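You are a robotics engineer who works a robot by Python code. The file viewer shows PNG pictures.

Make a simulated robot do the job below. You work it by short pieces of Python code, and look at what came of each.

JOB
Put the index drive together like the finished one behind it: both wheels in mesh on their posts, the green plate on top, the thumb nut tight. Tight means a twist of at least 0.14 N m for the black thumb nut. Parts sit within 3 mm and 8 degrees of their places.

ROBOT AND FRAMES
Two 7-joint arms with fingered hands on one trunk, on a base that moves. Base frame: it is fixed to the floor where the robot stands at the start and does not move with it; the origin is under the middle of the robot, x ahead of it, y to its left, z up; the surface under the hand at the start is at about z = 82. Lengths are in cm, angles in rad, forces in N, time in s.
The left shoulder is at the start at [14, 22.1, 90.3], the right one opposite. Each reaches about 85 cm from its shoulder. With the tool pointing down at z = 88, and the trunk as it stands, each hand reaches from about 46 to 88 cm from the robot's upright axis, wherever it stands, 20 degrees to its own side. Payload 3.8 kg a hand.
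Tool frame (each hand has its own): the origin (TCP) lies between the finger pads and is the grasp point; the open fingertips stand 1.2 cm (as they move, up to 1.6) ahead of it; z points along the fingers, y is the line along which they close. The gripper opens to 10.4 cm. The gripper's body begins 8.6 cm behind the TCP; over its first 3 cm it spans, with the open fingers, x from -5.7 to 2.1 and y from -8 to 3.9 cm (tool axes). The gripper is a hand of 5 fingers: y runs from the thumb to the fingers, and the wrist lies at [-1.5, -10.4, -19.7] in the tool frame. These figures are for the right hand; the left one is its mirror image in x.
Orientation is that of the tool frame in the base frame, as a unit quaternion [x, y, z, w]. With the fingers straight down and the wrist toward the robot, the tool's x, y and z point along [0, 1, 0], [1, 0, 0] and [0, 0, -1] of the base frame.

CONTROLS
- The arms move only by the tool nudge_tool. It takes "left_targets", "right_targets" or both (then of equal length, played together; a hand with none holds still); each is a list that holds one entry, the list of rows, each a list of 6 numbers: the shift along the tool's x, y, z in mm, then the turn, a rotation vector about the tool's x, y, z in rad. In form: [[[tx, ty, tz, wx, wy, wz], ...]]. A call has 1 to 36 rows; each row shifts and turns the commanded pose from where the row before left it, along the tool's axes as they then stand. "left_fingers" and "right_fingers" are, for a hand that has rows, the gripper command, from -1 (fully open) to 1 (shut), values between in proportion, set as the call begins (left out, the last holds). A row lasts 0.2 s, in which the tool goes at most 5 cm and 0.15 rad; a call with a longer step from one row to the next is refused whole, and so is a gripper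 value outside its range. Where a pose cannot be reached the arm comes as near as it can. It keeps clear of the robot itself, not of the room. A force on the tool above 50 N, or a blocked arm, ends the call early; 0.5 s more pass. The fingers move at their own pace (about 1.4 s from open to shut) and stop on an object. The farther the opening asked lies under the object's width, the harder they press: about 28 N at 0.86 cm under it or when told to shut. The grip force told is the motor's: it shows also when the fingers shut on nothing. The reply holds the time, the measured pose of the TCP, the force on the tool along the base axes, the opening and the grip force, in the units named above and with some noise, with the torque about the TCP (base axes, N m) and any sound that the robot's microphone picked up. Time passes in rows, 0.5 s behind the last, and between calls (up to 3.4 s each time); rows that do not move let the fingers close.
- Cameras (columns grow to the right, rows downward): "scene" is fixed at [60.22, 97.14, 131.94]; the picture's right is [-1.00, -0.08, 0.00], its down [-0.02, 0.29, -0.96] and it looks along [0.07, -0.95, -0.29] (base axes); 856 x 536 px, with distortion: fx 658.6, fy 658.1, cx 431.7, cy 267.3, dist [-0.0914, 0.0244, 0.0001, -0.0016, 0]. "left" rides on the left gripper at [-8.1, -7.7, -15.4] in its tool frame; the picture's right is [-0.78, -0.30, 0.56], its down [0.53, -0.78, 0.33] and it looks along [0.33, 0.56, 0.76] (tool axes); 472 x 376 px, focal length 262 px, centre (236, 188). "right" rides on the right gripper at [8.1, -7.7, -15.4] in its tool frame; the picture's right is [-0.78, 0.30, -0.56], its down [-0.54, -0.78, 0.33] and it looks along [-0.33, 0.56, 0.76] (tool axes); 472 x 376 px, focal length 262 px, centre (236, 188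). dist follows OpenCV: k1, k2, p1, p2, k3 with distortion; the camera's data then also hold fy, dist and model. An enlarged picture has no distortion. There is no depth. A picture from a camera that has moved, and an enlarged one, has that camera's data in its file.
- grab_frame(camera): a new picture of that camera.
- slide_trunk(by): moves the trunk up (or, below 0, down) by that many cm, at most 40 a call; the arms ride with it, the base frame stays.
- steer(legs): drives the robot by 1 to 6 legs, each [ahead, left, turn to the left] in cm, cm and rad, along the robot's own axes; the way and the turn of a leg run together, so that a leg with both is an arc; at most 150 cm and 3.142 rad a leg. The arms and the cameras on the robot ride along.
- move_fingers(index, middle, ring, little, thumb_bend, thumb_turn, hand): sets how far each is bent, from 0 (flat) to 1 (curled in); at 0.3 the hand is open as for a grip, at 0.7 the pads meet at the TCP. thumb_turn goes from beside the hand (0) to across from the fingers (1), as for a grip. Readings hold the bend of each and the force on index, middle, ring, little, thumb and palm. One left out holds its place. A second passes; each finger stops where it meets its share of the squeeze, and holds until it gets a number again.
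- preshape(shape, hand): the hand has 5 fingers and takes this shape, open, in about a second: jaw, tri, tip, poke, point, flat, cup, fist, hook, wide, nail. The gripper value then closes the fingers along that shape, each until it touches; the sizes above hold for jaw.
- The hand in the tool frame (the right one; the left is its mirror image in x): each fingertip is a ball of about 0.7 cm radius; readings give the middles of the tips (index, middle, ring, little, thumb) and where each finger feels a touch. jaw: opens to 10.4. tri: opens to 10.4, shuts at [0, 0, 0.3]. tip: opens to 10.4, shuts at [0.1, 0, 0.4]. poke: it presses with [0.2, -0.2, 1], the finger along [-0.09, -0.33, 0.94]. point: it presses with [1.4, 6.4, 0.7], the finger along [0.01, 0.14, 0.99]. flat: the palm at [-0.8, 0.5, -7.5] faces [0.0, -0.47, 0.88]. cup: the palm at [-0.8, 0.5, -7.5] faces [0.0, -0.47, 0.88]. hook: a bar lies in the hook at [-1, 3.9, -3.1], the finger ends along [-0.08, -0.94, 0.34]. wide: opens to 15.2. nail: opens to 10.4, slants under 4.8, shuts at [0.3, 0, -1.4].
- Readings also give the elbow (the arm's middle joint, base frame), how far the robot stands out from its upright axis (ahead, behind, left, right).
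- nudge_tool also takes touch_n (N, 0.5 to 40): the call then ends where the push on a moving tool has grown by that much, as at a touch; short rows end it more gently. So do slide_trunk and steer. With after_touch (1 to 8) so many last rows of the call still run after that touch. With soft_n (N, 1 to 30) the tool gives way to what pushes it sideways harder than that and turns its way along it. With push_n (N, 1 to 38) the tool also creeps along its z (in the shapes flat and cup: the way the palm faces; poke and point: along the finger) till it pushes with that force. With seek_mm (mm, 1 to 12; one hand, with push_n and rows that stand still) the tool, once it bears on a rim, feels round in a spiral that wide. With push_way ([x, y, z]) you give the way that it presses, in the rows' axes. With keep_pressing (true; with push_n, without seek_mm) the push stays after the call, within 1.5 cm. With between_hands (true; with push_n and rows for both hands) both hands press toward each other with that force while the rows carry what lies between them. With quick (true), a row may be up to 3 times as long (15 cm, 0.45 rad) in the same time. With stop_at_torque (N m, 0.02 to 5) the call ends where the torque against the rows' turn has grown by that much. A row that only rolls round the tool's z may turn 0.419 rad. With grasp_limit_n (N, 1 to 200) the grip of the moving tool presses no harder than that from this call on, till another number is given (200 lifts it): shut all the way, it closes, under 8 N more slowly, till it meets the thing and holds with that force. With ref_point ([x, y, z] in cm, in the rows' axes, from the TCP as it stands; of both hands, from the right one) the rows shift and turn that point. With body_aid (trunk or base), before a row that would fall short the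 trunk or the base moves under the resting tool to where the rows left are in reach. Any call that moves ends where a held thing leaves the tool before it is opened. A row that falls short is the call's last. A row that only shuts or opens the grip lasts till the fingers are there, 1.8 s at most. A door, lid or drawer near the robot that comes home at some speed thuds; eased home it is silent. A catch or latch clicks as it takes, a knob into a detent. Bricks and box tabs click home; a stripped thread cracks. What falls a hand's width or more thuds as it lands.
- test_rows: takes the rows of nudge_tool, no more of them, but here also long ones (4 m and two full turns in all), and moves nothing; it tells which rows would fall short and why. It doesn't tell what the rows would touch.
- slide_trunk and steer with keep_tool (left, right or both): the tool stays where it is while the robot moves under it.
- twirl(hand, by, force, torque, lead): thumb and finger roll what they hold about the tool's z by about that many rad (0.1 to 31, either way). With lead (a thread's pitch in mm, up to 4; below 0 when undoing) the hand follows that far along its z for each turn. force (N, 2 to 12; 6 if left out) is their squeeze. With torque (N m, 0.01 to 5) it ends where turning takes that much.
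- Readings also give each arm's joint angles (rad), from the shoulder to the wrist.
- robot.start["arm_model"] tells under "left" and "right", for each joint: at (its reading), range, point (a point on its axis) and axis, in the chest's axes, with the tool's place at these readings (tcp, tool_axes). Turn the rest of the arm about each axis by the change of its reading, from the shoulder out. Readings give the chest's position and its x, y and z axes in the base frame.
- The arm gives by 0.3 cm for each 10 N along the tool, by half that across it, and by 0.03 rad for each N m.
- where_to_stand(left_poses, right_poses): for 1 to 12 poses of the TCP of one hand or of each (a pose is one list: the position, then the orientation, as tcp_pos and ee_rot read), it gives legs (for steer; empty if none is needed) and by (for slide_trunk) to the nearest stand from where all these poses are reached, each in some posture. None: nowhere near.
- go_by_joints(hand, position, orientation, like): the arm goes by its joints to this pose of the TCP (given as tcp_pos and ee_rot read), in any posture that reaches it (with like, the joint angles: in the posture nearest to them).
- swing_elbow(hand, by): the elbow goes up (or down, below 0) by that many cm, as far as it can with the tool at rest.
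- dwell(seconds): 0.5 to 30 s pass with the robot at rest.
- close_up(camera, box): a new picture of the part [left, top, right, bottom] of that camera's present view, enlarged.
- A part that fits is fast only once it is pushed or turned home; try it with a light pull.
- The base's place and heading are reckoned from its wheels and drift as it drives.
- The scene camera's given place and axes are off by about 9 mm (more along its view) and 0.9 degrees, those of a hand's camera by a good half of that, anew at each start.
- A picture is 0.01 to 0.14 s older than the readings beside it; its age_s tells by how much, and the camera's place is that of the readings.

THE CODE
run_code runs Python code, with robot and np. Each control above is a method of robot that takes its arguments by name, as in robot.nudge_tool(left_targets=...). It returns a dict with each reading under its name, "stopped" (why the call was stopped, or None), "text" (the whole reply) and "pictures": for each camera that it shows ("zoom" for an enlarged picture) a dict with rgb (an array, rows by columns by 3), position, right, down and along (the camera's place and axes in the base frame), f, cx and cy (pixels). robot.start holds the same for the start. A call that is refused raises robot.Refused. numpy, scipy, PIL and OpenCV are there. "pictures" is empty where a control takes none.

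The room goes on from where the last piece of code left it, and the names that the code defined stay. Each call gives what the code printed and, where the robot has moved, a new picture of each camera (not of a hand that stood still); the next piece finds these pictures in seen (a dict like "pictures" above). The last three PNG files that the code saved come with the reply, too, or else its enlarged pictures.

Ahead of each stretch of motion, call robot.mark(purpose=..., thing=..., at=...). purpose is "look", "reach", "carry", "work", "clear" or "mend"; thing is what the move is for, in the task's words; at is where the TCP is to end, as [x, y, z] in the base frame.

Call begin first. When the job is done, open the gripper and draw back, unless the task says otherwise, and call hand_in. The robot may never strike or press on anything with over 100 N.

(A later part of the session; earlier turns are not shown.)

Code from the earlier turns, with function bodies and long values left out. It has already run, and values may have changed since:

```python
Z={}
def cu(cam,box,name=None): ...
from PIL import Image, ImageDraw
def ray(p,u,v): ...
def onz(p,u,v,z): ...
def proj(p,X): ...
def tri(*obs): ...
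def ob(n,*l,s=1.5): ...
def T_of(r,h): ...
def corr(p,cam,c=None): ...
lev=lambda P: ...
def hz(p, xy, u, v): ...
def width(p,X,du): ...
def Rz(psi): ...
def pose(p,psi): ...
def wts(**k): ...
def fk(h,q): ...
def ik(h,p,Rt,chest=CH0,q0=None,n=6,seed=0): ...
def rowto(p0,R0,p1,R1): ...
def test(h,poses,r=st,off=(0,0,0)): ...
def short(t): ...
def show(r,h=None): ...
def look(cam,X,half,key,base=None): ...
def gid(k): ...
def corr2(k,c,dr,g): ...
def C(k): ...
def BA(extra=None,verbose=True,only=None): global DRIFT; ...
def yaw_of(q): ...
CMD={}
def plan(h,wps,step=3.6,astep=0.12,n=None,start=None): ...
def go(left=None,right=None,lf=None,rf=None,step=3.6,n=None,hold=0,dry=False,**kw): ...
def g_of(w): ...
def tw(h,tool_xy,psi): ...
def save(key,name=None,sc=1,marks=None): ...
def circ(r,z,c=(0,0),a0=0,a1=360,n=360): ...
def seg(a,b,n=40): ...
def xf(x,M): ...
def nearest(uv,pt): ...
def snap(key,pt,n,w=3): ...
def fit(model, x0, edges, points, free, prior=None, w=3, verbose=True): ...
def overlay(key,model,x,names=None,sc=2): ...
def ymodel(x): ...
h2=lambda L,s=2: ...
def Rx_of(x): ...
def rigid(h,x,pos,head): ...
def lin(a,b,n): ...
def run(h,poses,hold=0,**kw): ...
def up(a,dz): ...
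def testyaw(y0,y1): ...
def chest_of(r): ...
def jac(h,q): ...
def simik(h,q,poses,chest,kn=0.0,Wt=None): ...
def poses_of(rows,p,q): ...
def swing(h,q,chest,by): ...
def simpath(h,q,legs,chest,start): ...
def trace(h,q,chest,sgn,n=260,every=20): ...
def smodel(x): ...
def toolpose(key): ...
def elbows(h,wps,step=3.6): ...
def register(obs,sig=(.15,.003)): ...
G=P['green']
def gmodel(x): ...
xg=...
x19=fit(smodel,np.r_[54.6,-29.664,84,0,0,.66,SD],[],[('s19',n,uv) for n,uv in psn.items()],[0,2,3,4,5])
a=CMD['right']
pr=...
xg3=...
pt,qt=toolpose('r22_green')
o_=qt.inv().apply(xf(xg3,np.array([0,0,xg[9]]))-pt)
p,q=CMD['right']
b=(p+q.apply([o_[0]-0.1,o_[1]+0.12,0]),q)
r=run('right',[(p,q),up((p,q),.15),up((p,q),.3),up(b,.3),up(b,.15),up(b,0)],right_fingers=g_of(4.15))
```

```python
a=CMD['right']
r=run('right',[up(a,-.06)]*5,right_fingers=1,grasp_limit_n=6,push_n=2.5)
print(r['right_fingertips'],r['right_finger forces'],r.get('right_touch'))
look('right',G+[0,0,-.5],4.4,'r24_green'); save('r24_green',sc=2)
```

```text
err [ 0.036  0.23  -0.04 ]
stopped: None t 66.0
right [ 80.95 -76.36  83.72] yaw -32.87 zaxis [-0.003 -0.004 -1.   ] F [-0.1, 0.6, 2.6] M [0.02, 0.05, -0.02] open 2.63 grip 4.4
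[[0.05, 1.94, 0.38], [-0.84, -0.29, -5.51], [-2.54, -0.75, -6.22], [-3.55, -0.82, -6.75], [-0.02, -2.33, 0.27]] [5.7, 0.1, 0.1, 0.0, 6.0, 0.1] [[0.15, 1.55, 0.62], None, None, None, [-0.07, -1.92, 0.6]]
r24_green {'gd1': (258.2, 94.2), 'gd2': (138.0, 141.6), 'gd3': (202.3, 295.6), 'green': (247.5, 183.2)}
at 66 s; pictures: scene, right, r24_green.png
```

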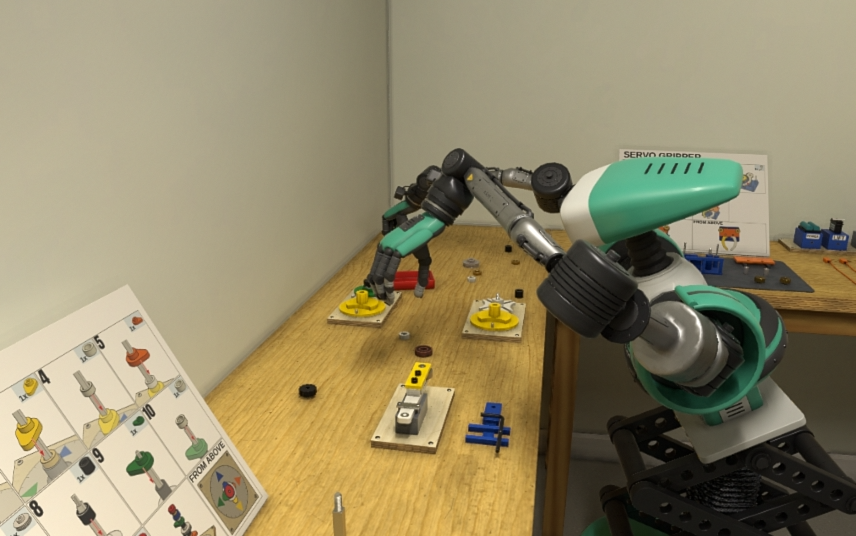

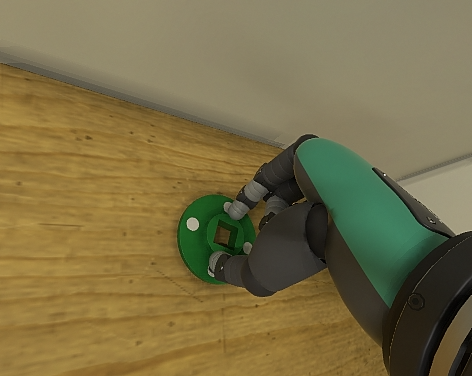

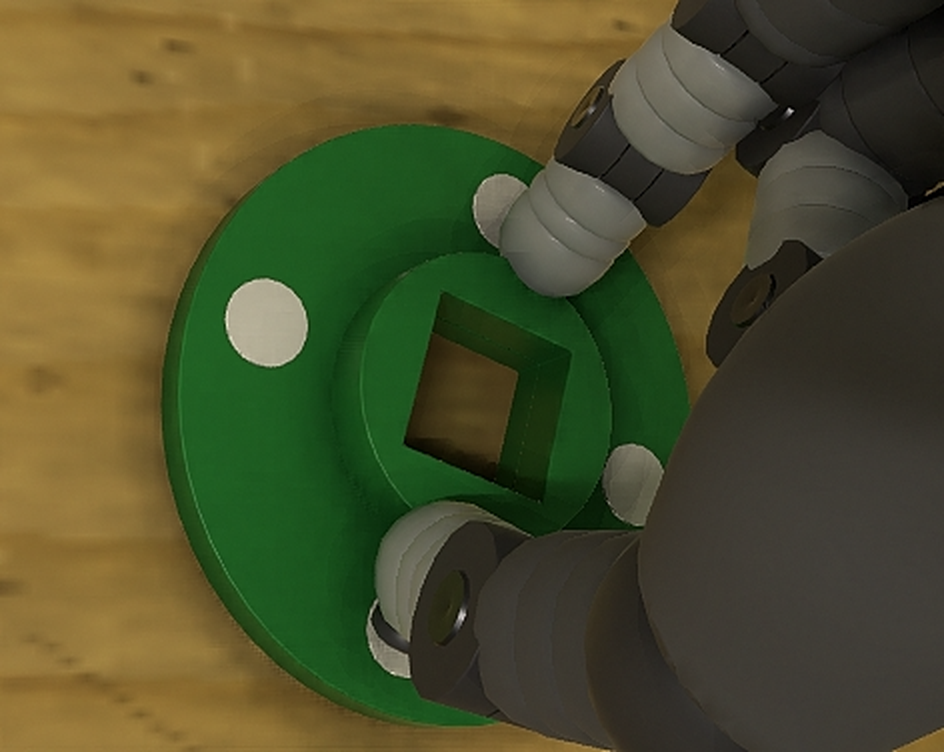

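```python
a=CMD['right']
robot.mark(purpose='carry',thing='green plate',at=[54.7,-29.6,86.6])
r=run('right',[up(a,.2),up(a,.6),up(a,1.2)],hold=2)
print(r['right_fingertips'],r['right_finger forces'],r.get('right_touch'))
look('right',G+[0,0,.7],4.4,'r25_green'); save('r25_green',sc=2)
```

```text
err [ 0.13 -0.19 -0.06]
stopped: stopped in row 5 (right hand): the held thing left the tool; the commanded pose is now the measured one t 67.7
right [ 81.08 -76.55  84.86] yaw -32.77 zaxis [-0.005 -0.003 -1.   ] F [0.1, -0.9, -0.5] M [-0.03, -0.02, 0.03] open 0.86 grip 0.0
[[0.04, 1.02, 0.45], [-0.84, -0.31, -4.74], [-2.49, -0.67, -5.57], [-3.57, -0.7, -6.22], [0.0, -1.41, 0.28]] [0.0, 0.1, 0.0, 0.0, 0.1, 0.1] None
r25_green {'gd1': (232.1, 107.2), 'gd2': (114.0, 154.8), 'gd3': (175.3, 302.6), 'green': (219.7, 194.3)}
at 68 s; pictures: scene, right, r25_green.png
```

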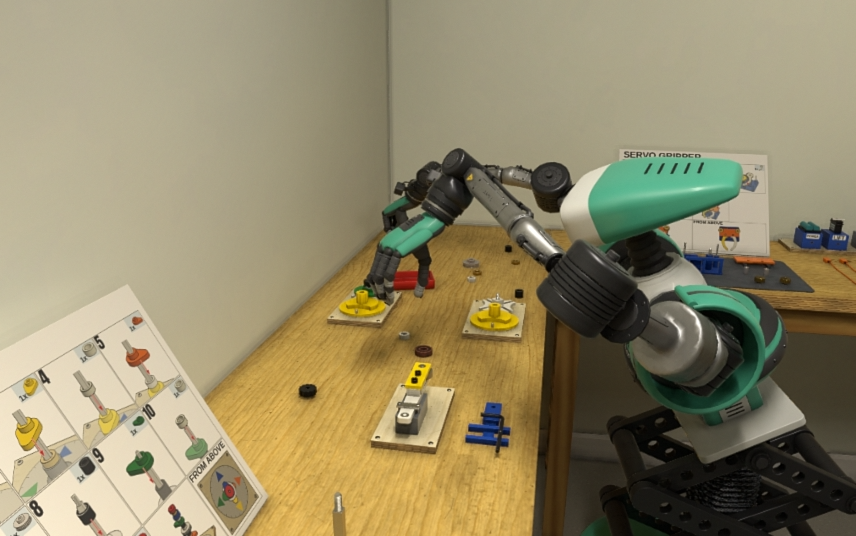

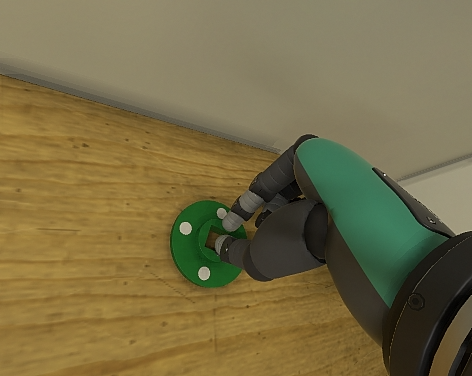

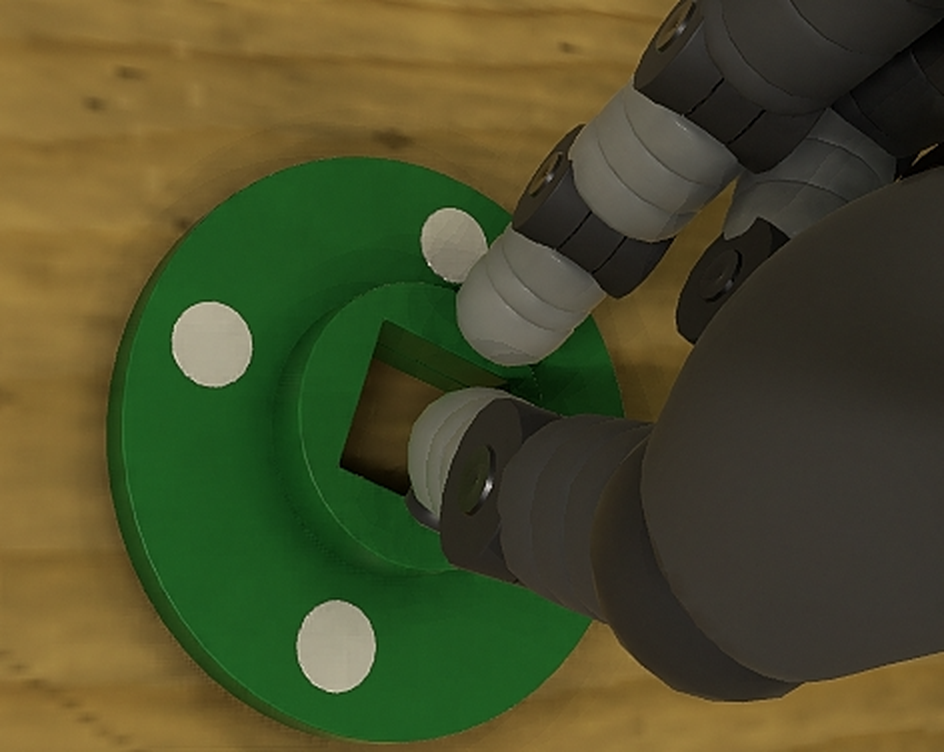

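```python
robot.mark(purpose='mend',thing='green plate',at=[81.0,-76.5,83.0])
r=show(robot.preshape(shape='nail',hand='right'),'right'); print(r['right_fingertips'],r['right_bend'])
look('right',G+[0,0,-.5],4.4,'r26_green'); save('r26_green',sc=2)
```

```text
stopped: None t 68.8
right [ 81.07 -76.55  84.85] yaw -32.77 zaxis [-0.005 -0.003 -1.   ] F [0.3, 0.4, -0.4] M [-0.01, 0.01, -0.01] open 9.44 grip 0.1
[[0.0, 5.79, 0.23], [-0.84, -0.31, -4.74], [-2.49, -0.67, -5.57], [-3.57, -0.7, -6.22], [0.12, -5.57, 0.3]] [0.31, 0.93, 0.95, 0.96, 0.33, 0.97]
r26_green {'gd1': (259.6, 93.3), 'gd2': (136.7, 142.8), 'gd3': (200.6, 296.7), 'green': (246.7, 183.9)}
at 69 s; pictures: scene, right, r26_green.png
```

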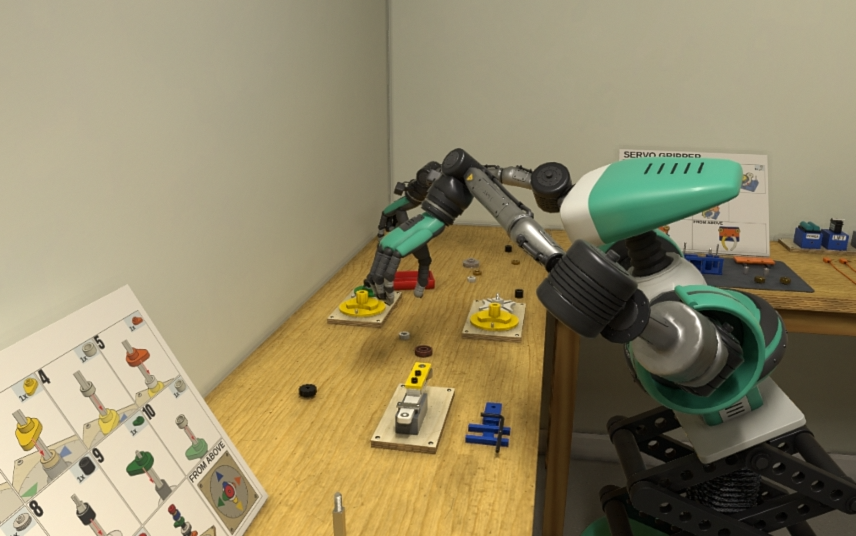

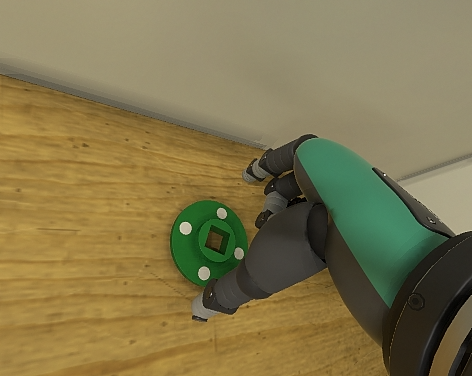

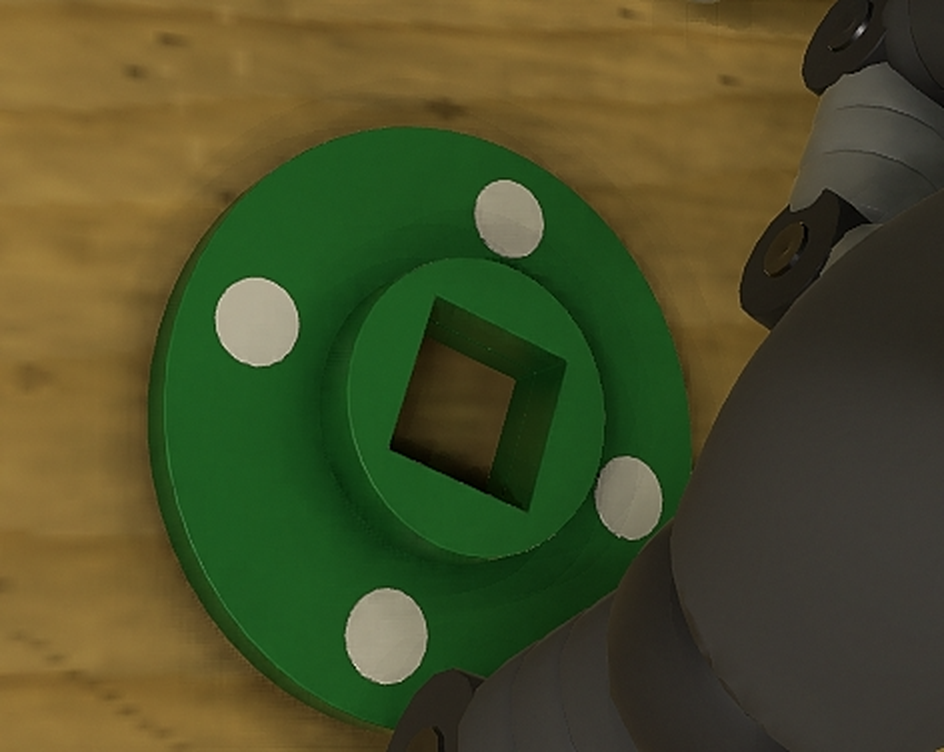

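```python
pr=dict(zip(['d0','d1','d2','d3','c0','c1','c2','c3','c3b'],h2([(509,219),(257,322),(386,636),(629,498),(436,296),(389,448),(529,513),(567,360),(516,379)])))
xg4=fit(gmodel,xg,[('r26_green','dtop',h2([(410,126),(290,162),(200,260),(164,410),(200,570),(600,215),(680,380)])),('r26_green','dbot',h2([(149,420),(170,550),(250,670)]))],[('r26_green',n,uv) for n,uv in pr.items()],[0,1,2,5],w=2)
pt,qt=toolpose('r26_green'); o_=qt.inv().apply(xf(xg4,np.array([0,0,xg[9]]))-pt); print('hub top in tool',o_)
p,q=CMD['right']; b=(p+q.apply([o_[0]-0.15,o_[1]+0.05,0.2]),q)
r=run('right',lin((p,q),b,4),right_fingers=g_of(4.1))
print(r['right_fingertips'],r['right_bend'],r['right_finger forces'],r.get('right_touch'))
look('right',G+[0,0,1],4.4,'r27_green'); save('r27_green',sc=2)
```

```text
pos [ 80.907 -76.316  81.798] rot deg [  0.      0.    -28.284] dims [3.52  0.487 1.7   1.173 0.936 2.62 ] 
 sd [0.009 0.023 0.044 0.004] rms 0.4 max 1.0
hub top in tool [ 0.154 -0.388  1.912]
err [ 0.031 -0.028 -0.05 ]
stopped: None t 70.9
right [ 80.83 -76.39  84.61] yaw -32.87 zaxis [-0.003 -0.004 -1.   ] F [0.1, 0.0, 0.0] M [0.01, 0.02, 0.02] open 4.14 grip 0.2
[[0.07, 2.7, -1.41], [-0.84, -0.31, -4.74], [-2.49, -0.67, -5.57], [-3.57, -0.7, -6.22], [0.07, -2.92, -1.49]] [0.64, 0.93, 0.95, 0.96, 0.42, 1.0] [0.0, 0.0, 0.1, 0.1, 0.1, 0.0] None
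r27_green {'gd1': (225.0, 112.8), 'gd2': (109.9, 158.0), 'gd3': (170.4, 302.8), 'green': (213.5, 197.0)}
at 71 s; pictures: scene, right, r27_green.png
```

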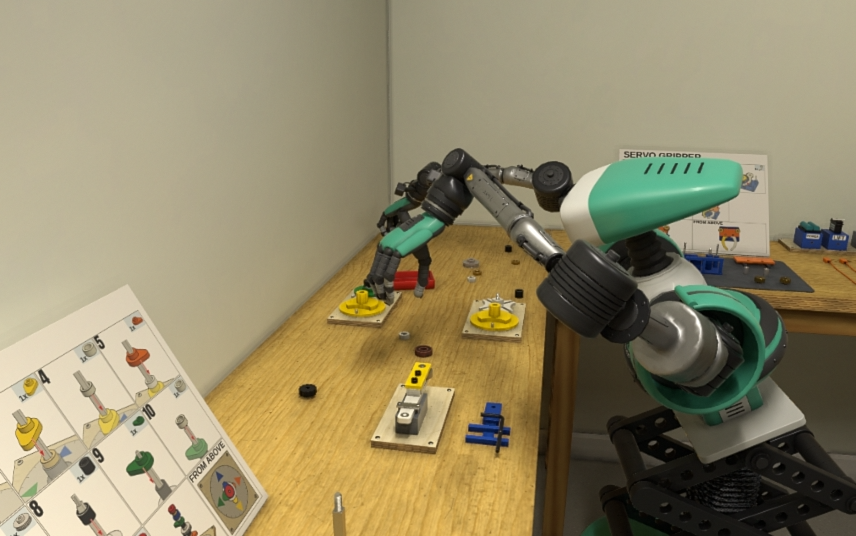

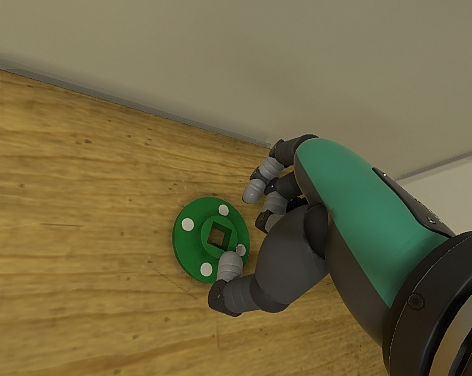

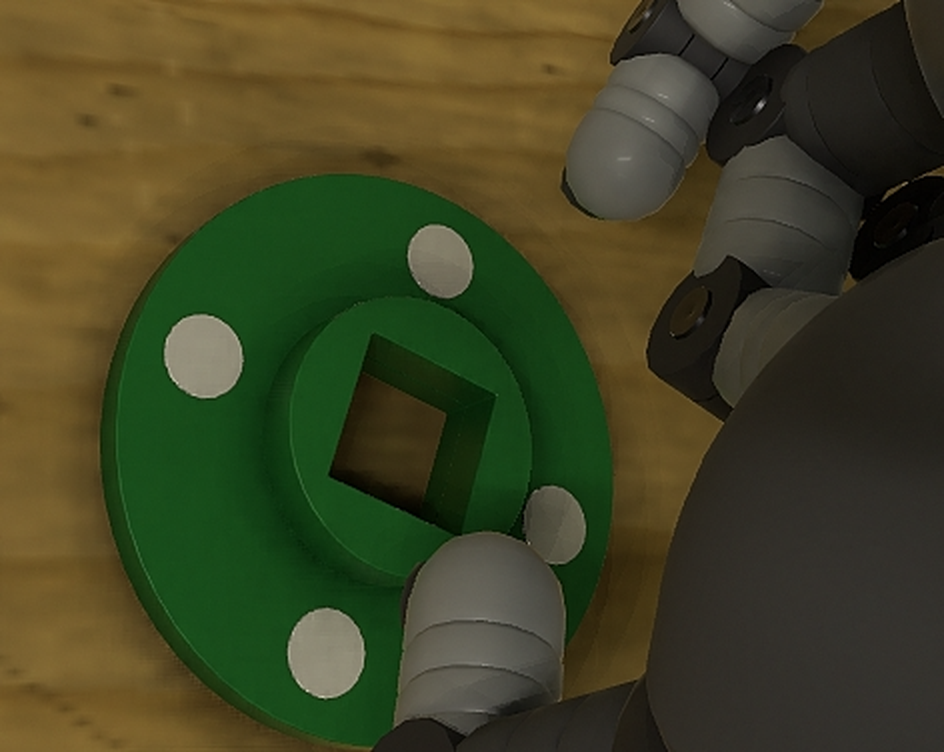

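```python
a=CMD['right']
r=run('right',[up(a,-1.0),up(a,-1.9),up(a,-2.35),up(a,-2.55),up(a,-2.7),up(a,-2.85),up(a,-3.0)],touch_n=2)
print(r['right_fingertips'],r['right_finger forces'],r.get('right_touch'))
look('right',G+[0,0,-.3],4.4,'r28_green'); save('r28_green',sc=2)
```

```text
err [-0.109 -0.058  0.15 ]
stopped: None t 72.8
right [ 80.69 -76.42  81.81] yaw -32.87 zaxis [-0.002 -0.005 -1.   ] F [-0.4, -0.2, 2.3] M [-0.02, -0.05, -0.02] open 4.13 grip 0.0
[[0.07, 2.7, -1.41], [-0.84, -0.31, -4.74], [-2.49, -0.67, -5.57], [-3.61, -0.82, -6.19], [0.07, -2.92, -1.49]] [1.6, 0.0, 0.1, 0.0, 0.0, 0.0] [[0.49, 2.37, -0.7], None, None, None, None]
r28_green {'gd1': (248.7, 98.9), 'gd2': (135.5, 142.8), 'gd3': (200.8, 295.7), 'green': (243.2, 184.7)}
at 73 s; pictures: scene, right, r28_green.png
```

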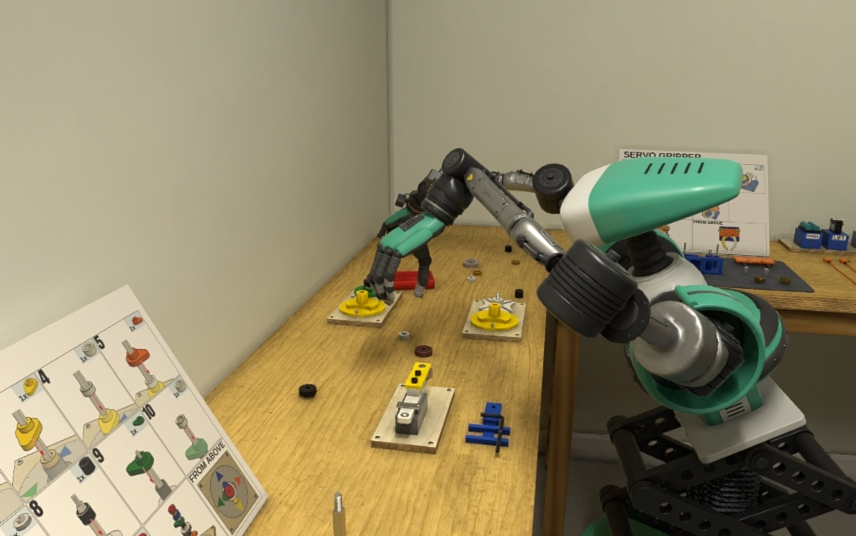

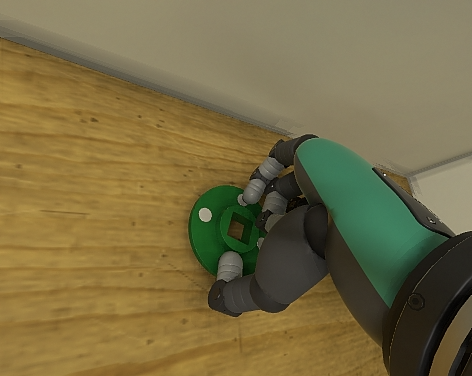

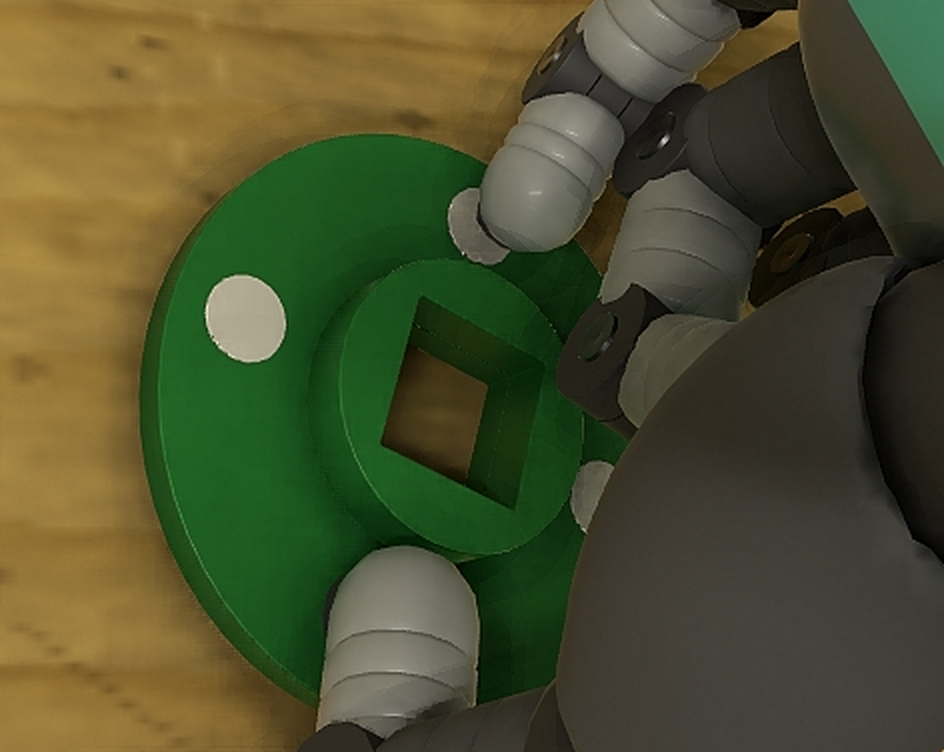

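```python
a=CMD['right']
r=run('right',[a]*5,right_fingers=1,grasp_limit_n=6,push_n=3)
print(r['right_fingertips'],r['right_finger forces'],r.get('right_touch'))
look('right',G+[0,0,-.3],4.4,'r29_green'); save('r29_green',sc=2)
```

```text
err [-0.159 -0.018  0.1  ]
stopped: None t 75.0
right [ 80.64 -76.38  81.76] yaw -32.77 zaxis [-0.003 -0.004 -1.   ] F [-0.1, -0.6, 3.1] M [0.01, 0.02, -0.03] open 2.91 grip 6.1
[[0.3, 2.1, -1.3], [-0.87, -0.3, -5.74], [-2.56, -0.58, -6.38], [-3.62, -0.75, -6.94], [0.19, -2.35, -1.57]] [8.7, 0.0, 0.0, 0.1, 8.4, 0.1] [[0.3, 1.57, -1.41], None, None, None, [0.13, -1.72, -1.06]]
r29_green {'gd1': (249.1, 99.6), 'gd2': (135.8, 143.3), 'gd3': (201.2, 296.6), 'green': (243.7, 185.4)}
at 75 s; pictures: scene, right, r29_green.png
```

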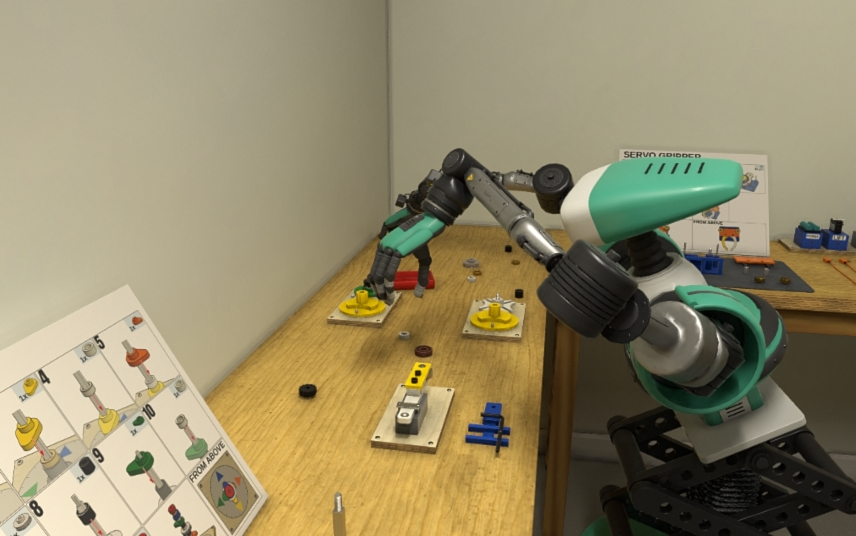

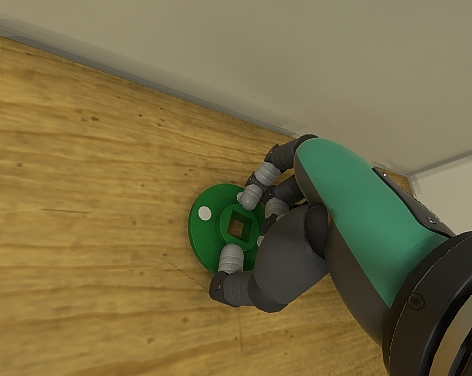

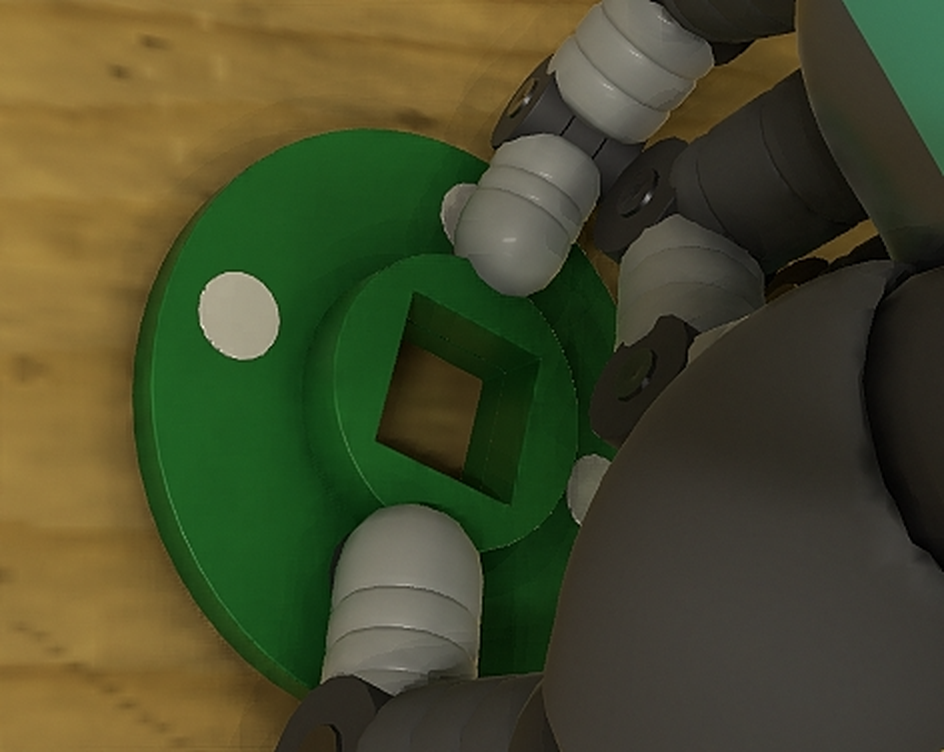

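```python
a=CMD['right']
robot.mark(purpose='carry',thing='green plate',at=[54.7,-29.6,84.7])
r=run('right',[up(a,.3),up(a,.9),up(a,1.6)])
print(r['right_fingertips'],r['right_finger forces'],r.get('right_touch'))
look('right',G+[0,0,1.2],4.4,'r30_green'); save('r30_green',sc=2)
```

```text
err [ 0.08  0.02 -0.09]
stopped: None t 76.0
right [ 80.72 -76.36  83.27] yaw -32.77 zaxis [-0.003 -0.006 -1.   ] F [0.4, -0.4, -0.3] M [-0.01, 0.01, 0.0] open 2.88 grip 6.2
[[0.3, 2.1, -1.3], [-0.83, -0.25, -5.9], [-2.5, -0.47, -6.46], [-3.63, -0.65, -7.06], [0.19, -2.35, -1.57]] [6.5, 0.0, 0.0, 0.1, 6.1, 0.1] [[0.28, 1.62, -1.27], None, None, None, [0.11, -1.79, -1.19]]
r30_green {'gd1': (216.2, 118.4), 'gd2': (105.7, 161.4), 'gd3': (166.4, 305.3), 'green': (207.8, 200.5)}
at 76 s; pictures: scene, right, r30_green.png
```

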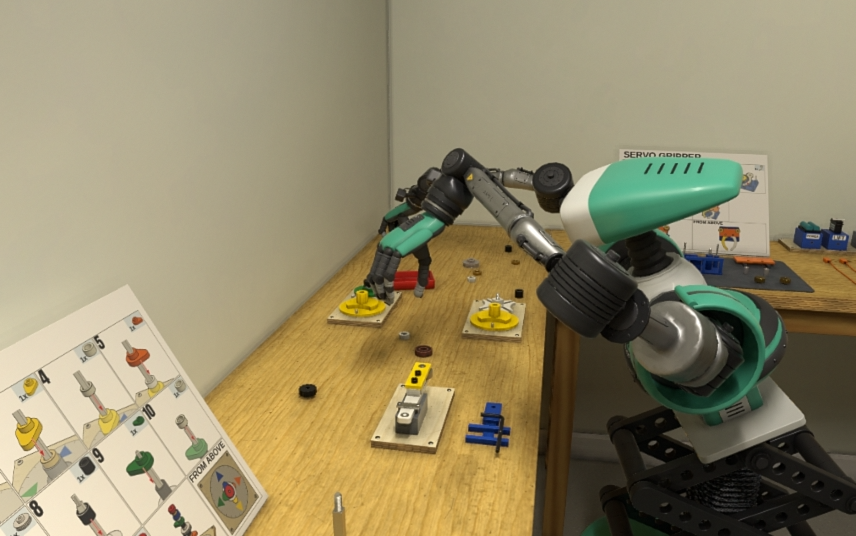

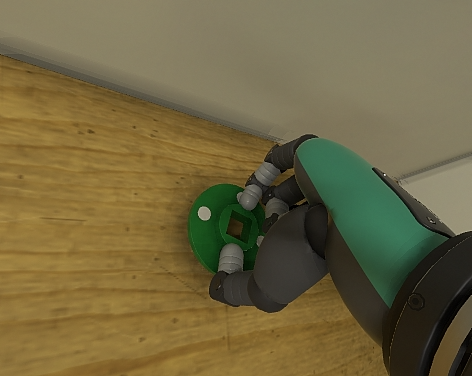

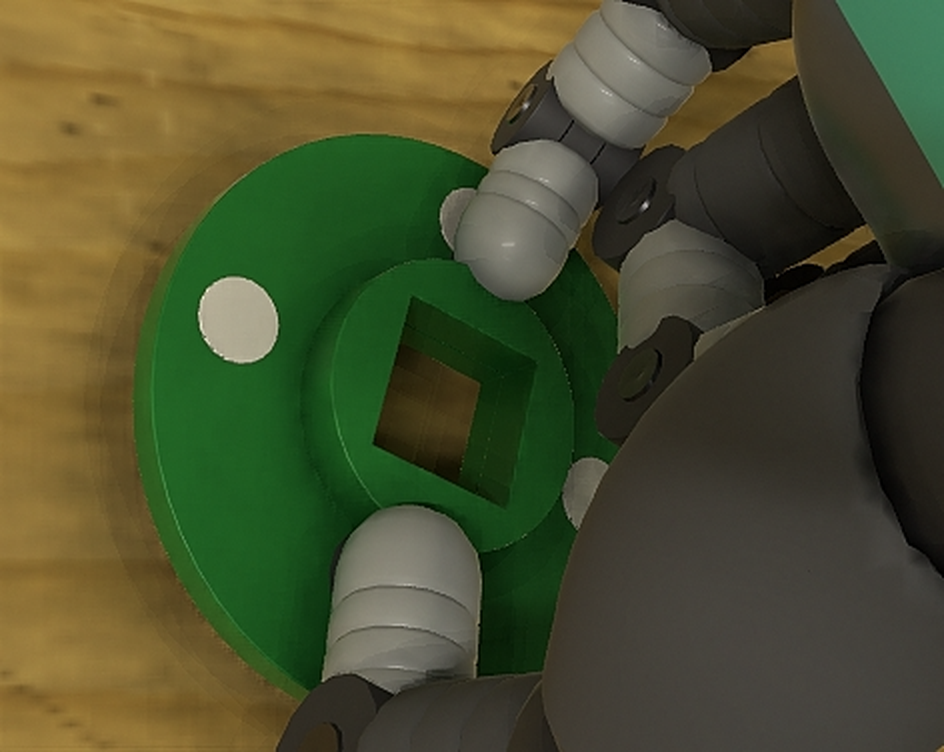

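```python
pr=dict(zip(['d1','c0','c1','c2','c3','c3b'],h2([(238,320),(413,296),(373,443),(508,508),(537,361),(481,381)])))
x30=fit(gmodel,np.r_[80.9,-76.3,83.3,xg[3:]],[('r30_green','dtop',h2([(370,134),(260,168),(180,260),(153,400),(185,560),(250,655),(605,290)])),('r30_green','dbot',h2([(135,400),(150,520),(220,645)])),('r30_green','btop',h2([(430,259),(350,305),(332,390),(360,480),(573,420),(550,515)]))],[('r30_green',n,uv) for n,uv in pr.items()],[0,1,2,3,4,5],w=2)
pt,qt=toolpose('r30_green'); oG=qt.inv().apply(x30[:3]-pt); print('plate bottom in tool',oG)
psP=-33+(36.7-np.degrees(x30[5])); t=np.array([54.61,-29.664,0])-tw('right',oG,psP); p,q=CMD['right']; print(psP,t)
w=[([p[0]-.3,p[1]+.4,86],-33),([75,-67,90],-22),([57.5,-35.5,90.5],psP-8),([t[0],t[1],87.7+oG[2]],psP)]
elbows('right',w+[([t[0],t[1],84.6],psP)],3.0); go(right=w+[([t[0],t[1],84.4],psP)],dry=True)
```

```text
pos [ 81.025 -76.162  83.176] rot deg [ -0.387  -0.697 -27.405] dims [3.52  0.487 1.7   1.173 0.936 2.62 ] 
 sd [0.019 0.043 0.056 0.01  0.012 0.008] rms 1.45 max 7.0
plate bottom in tool [0.281 0.012 0.07 ]
31.104881147131564 [ 54.745 -29.911   0.   ]
right elbow min z 104.1 end [ 24.7 -60.7 109.6] [ 0.65  2.23  0.35  2.5   2.07 -0.75  0.52]
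20 rows; every row is in reach
right fingertips at the last pose, as now bent (base frame): [[56.3, -28.6, 85.6], [55.0, -30.8, 90.1], [55.5, -32.4, 90.7], [56.1, -33.4, 91.3], [52.6, -31.0, 85.7]]
at 76 s; pictures: scene
```

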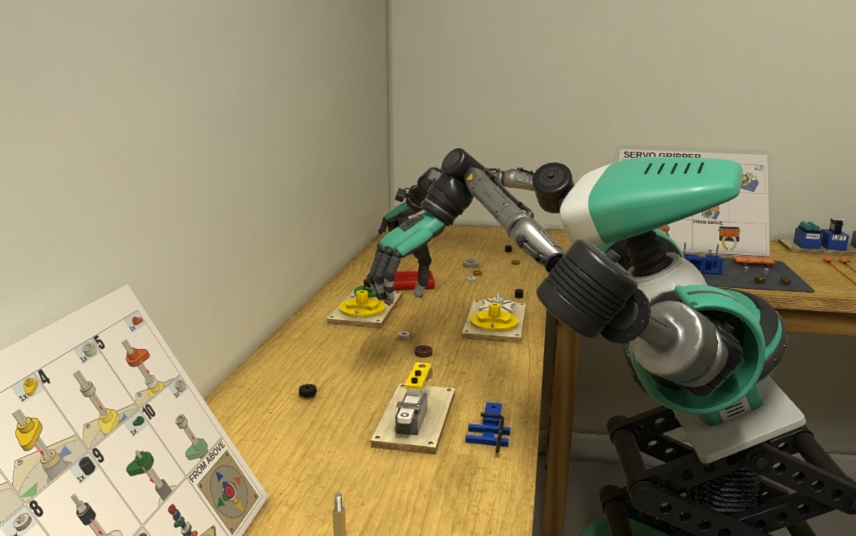

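```python
r=go(right=w,step=3.0)
print(r['right_fingertips'],r['right_finger forces'],r.get('right_touch'),r['right_joint angles'])
look('right',[54.6,-29.6,88],4.6,'r31_green'); look('scene',[54.8,-29,86.8],3.6,'s31'); look('right',[56,-19.5,84],5.5,'r31_near'); look('right',[50,-33.5,83],3,'r31_far')
save('r31_green',sc=2); save('s31')
Image.fromarray(np.hstack([Z['r31_near']['rgb'],Z['r31_far']['rgb']])).save('reg.png')
```

```text
right err [-0.125 -0.079 -0.17 ]
stopped: None t 81.1
right [ 54.62 -29.99  87.6 ] yaw 31.59 zaxis [-0.001 -0.006 -1.   ] F [-0.7, -0.8, -0.1] M [0.0, -0.02, 0.01] open 2.8 grip 6.2
[[0.3, 1.94, -1.36], [-0.83, -0.25, -5.9], [-2.48, -0.4, -6.51], [-3.63, -0.65, -7.06], [0.13, -2.31, -1.39]] [5.9, 0.1, 0.0, 0.0, 5.6, 0.0] [[0.33, 1.66, -1.24], None, None, None, [0.08, -1.81, -1.24]] [0.66, 2.206, 0.419, 2.443, 2.157, -0.846, 0.461]
r31_green {'b+-': (330.6, 318.6), 'h15A+W': (261.0, 25.3), 'h15B+W': (92.6, 132.4), 'h15B-W': (114.9, 69.0), 'h15C+W': (246.9, 362.0), 'h15C-W': (182.9, 337.0), 'h15hole': (286.8, 161.8), 'p1': (105.5, 0.2), 'p2': (218.4, 198.4)}
s31 {'b+-': (129.6, 340.5), 'b--': (799.5, 386.5), 'blk1': (756.6, 184.0), 'h15A+W': (226.2, 199.0), 'h15B+W': (674.8, 196.3), 'h15B-W': (576.2, 224.4), 'h15C+W': (633.1, 43.0), 'h15C-W': (709.8, 75.8), 'h15hole': (436.6, 30.4), 'p1': (393.9, 439.1), 'p2': (439.1, 225.8), 'yelD': (394.9, 398.2)}
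r31_near {'b++': (335.8, 152.0), 'b-+': (36.6, 193.0), 'h15B-W': (335.2, 357.5), 'p1': (325.7, 288.2), 'pinD': (238.3, 178.8), 'yelD': (335.4, 279.2)}
r31_far {'b--': (230.6, 277.0), 'h15C-W': (389.3, 5.3)}
at 81 s; pictures: scene, right, r31_green.png, s31.png, reg.png
```

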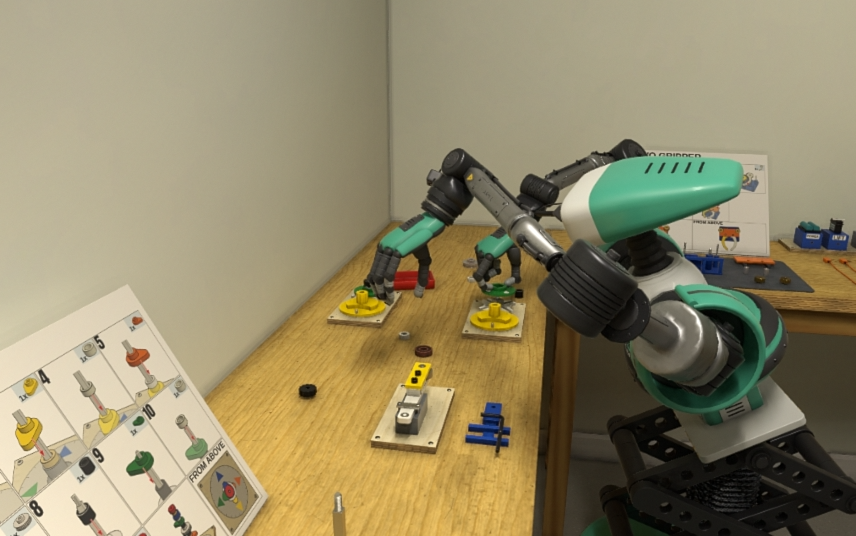

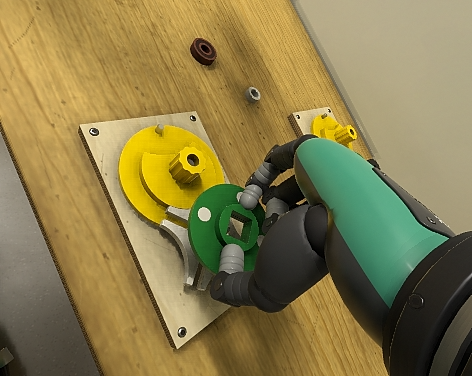

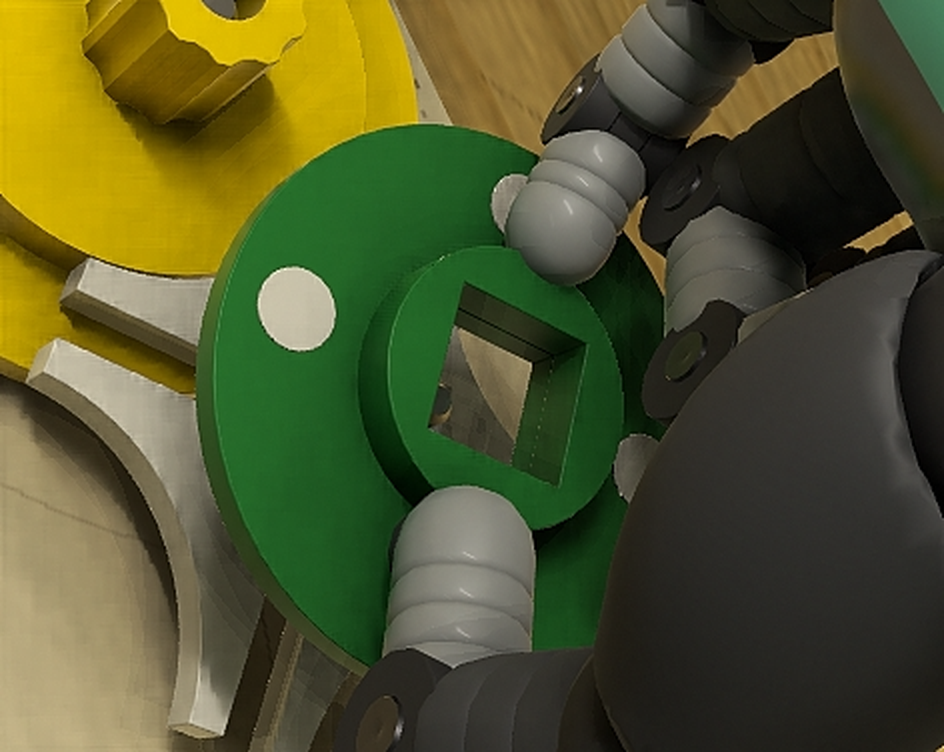

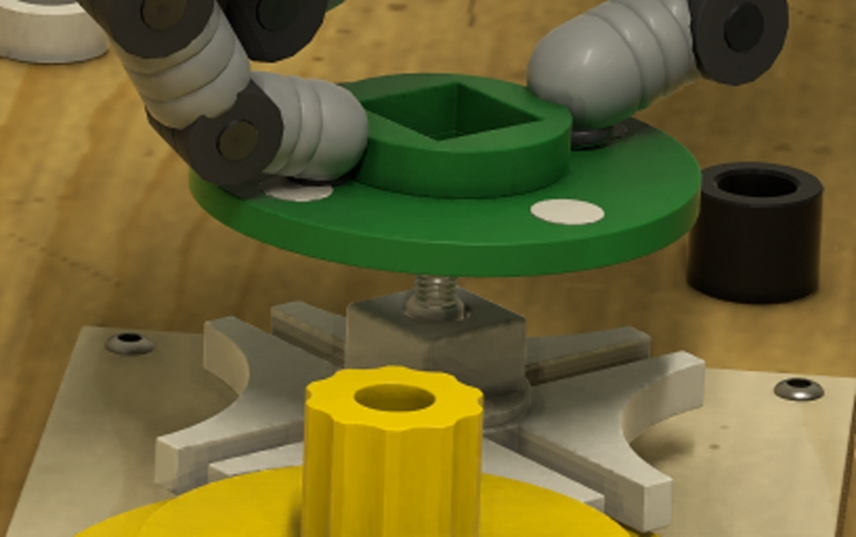

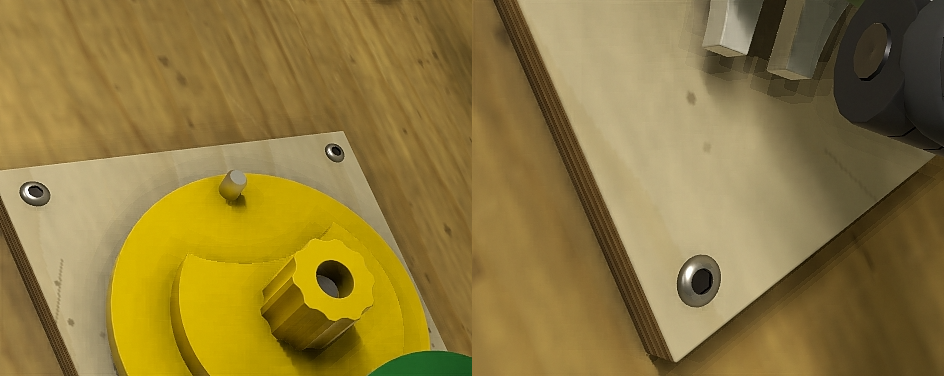

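```python
register([('b++','r31_near',336,151.5),('b-+','r31_near',36,192),('pinD','r31_near',238,178),('yelD','r31_near',335,279),('b--','r31_far',231,280)])
pr=dict(zip(['d1','c0','c1','c2','c3','c3b'],h2([(296,308),(465,282),(428,427),(558,488),(587,344),(532,365)])))
Er=[('r31_green','dtop',h2([(420,124),(320,155),(245,240),(215,380),(245,530),(320,630),(655,280)])),('r31_green','dbot',h2([(197,390),(215,510),(280,615)])),('r31_green','btop',h2([(480,246),(410,285),(388,370),(415,460),(622,400),(595,490)]))]
Es=[('s31','dtop',[(700,178),(660,208),(560,236),(440,244),(330,234),(670,140)]),('s31','dbot',[(690,222),(600,260),(450,276),(330,266),(230,233)]),('s31','btop',[(440,73),(571,122),(500,151),(420,152)]),('s31','bbot',[(450,196),(540,185)])]
ps_={'c0':(438,141),'c1':(541,119),'c2':(458,84),'c3':(358,103),'d0':(299,191),'d1':(567,211)}
xi=np.r_[54.6,-29.7,87.6,0,0,np.radians(37),xg[6:]]
x31=fit(gmodel,xi,Er+Es,[('r31_green',n,uv) for n,uv in pr.items()]+[('s31',n,uv) for n,uv in ps_.items()],list(range(6)),w=3)
fit(gmodel,xi,Er,[('r31_green',n,uv) for n,uv in pr.items()],list(range(6)),w=2)
psn={'A-W':(156,438),'A-w':(175,448),'A+w':(208,465),'B-w':(603,495),'B+w':(645,486),'B+W':(671,477),'B+wb':(645,531),'B+Wb':(671,522),'C-W':(704,360),'C-w':(684,351),'C+w':(650,333),'C+W':(631,326),'D+W':(204,321),'D+w':(229,316),'D-w':(271,306),'D-W':(296,300),'Asq':(427,342),'Bsq':(526,317),'Dsq':(347,306)}
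prs=dict(zip(['B-W','B-w','B+w','B+W','C-W','C-w'],h2([(88,258),(78,287),(56,339),(45,369),(189,723),(226,733)])))
xst=fit(smodel,x19,[],[('s31',n,uv) for n,uv in psn.items()]+[('r31_green',n,uv) for n,uv in prs.items()],list(range(6)))
overlay('s31',gmodel,x31,sc=1)
```

```text
reg [ 0.04   0.001 -0.071] [ 0.02  -0.002  0.004] res [-0.1 -0.1 -0.4  0.3  0.2  0.2  0.6 -0.1 -0.2 -0.2]
pos [ 54.542 -29.793  87.562] rot deg [ 0.991 -0.432 37.423] dims [3.52  0.487 1.7   1.173 0.936 2.62 ] 
 sd [0.01  0.009 0.008 0.004 0.004 0.006] rms 2.01 max 7.3
pos [ 54.567 -29.801  87.499] rot deg [ 0.442 -0.695 37.399] dims [3.52  0.487 1.7   1.173 0.936 2.62 ] 
 sd [0.041 0.012 0.052 0.01  0.008 0.007] rms 0.35 max 1.0
pos [ 54.608 -29.658  83.966] rot deg [-0.115  0.069 36.671] dims [4.13  0.364 4.135 0.83  0.642 0.861 1.932] 
 sd [0.005 0.015 0.007 0.002 0.002 0.002] rms 1.22 max 2.9
at 81 s; pictures: s31_o.png
```

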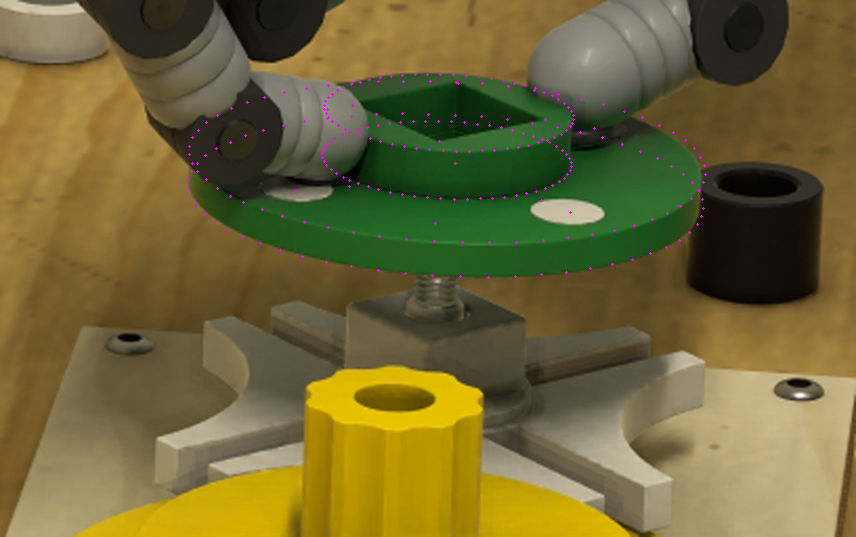

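```python
x31[:3]=[54.55,-29.795,87.55]; x31[3:5]=np.radians([.8,-.5])
A=rigid('right',x31,[54.608,-29.66,87.2],36.7)
r=run('right',[A]+lin(A,up(A,-1.08),3),touch_n=3)
print(r['right_fingertips'],r['right_finger forces'],r.get('right_touch'),r['right_joint angles'])
look('right',[54.6,-29.6,86.6],4.6,'r32_green'); look('scene',[54.8,-29,86.8],3.6,'s32'); look('right',[56,-19.5,84],5.5,'r32_near'); look('right',[50,-33.5,83],3,'r32_far')
save('r32_green',sc=2); save('s32')
Image.fromarray(np.hstack([Z['r32_near']['rgb'],Z['r32_far']['rgb']])).save('reg.png')
```

```text
err [-0.053 -0.024 -0.219]
stopped: None t 82.3
right [ 54.75 -29.8   86.12] yaw 30.51 zaxis [-0.012 -0.014 -1.   ] F [-0.1, 0.4, 0.3] M [-0.01, -0.02, -0.02] open 2.8 grip 6.4
[[0.3, 1.94, -1.36], [-0.83, -0.25, -5.9], [-2.48, -0.4, -6.51], [-3.63, -0.65, -7.06], [0.13, -2.31, -1.39]] [5.9, 0.0, 0.0, 0.0, 5.7, 0.0] [[0.26, 1.54, -1.32], None, None, None, [0.15, -1.81, -1.15]] [0.637, 2.238, 0.405, 2.468, 2.121, -0.805, 0.506]
r32_green {'b+-': (359.4, 309.3), 'h15A+W': (293.2, 2.3), 'h15B+W': (121.7, 117.3), 'h15B-W': (143.3, 49.0), 'h15C+W': (288.2, 361.6), 'h15C-W': (221.3, 336.2), 'h15hole': (327.7, 147.7), 'p2': (250.1, 186.2)}
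s32 {'b+-': (129.6, 340.5), 'b--': (799.5, 386.5), 'blk1': (756.6, 184.0), 'h15A+W': (226.2, 199.0), 'h15B+W': (674.8, 196.3), 'h15B-W': (576.2, 224.4), 'h15C+W': (633.1, 43.0), 'h15C-W': (709.8, 75.8), 'h15hole': (436.6, 30.4), 'p1': (393.9, 439.1), 'p2': (439.1, 225.8), 'yelD': (394.9, 398.2)}
r32_near {'b++': (331.3, 152.9), 'b-+': (38.4, 191.8), 'h15B-W': (343.1, 355.1), 'p1': (328.0, 286.3), 'pinD': (238.5, 178.0), 'yelD': (338.2, 277.2)}
r32_far {'b--': (234.8, 278.5), 'h15C-W': (402.3, 14.5)}
at 82 s; pictures: scene, right, r32_green.png, s32.png, reg.png
```

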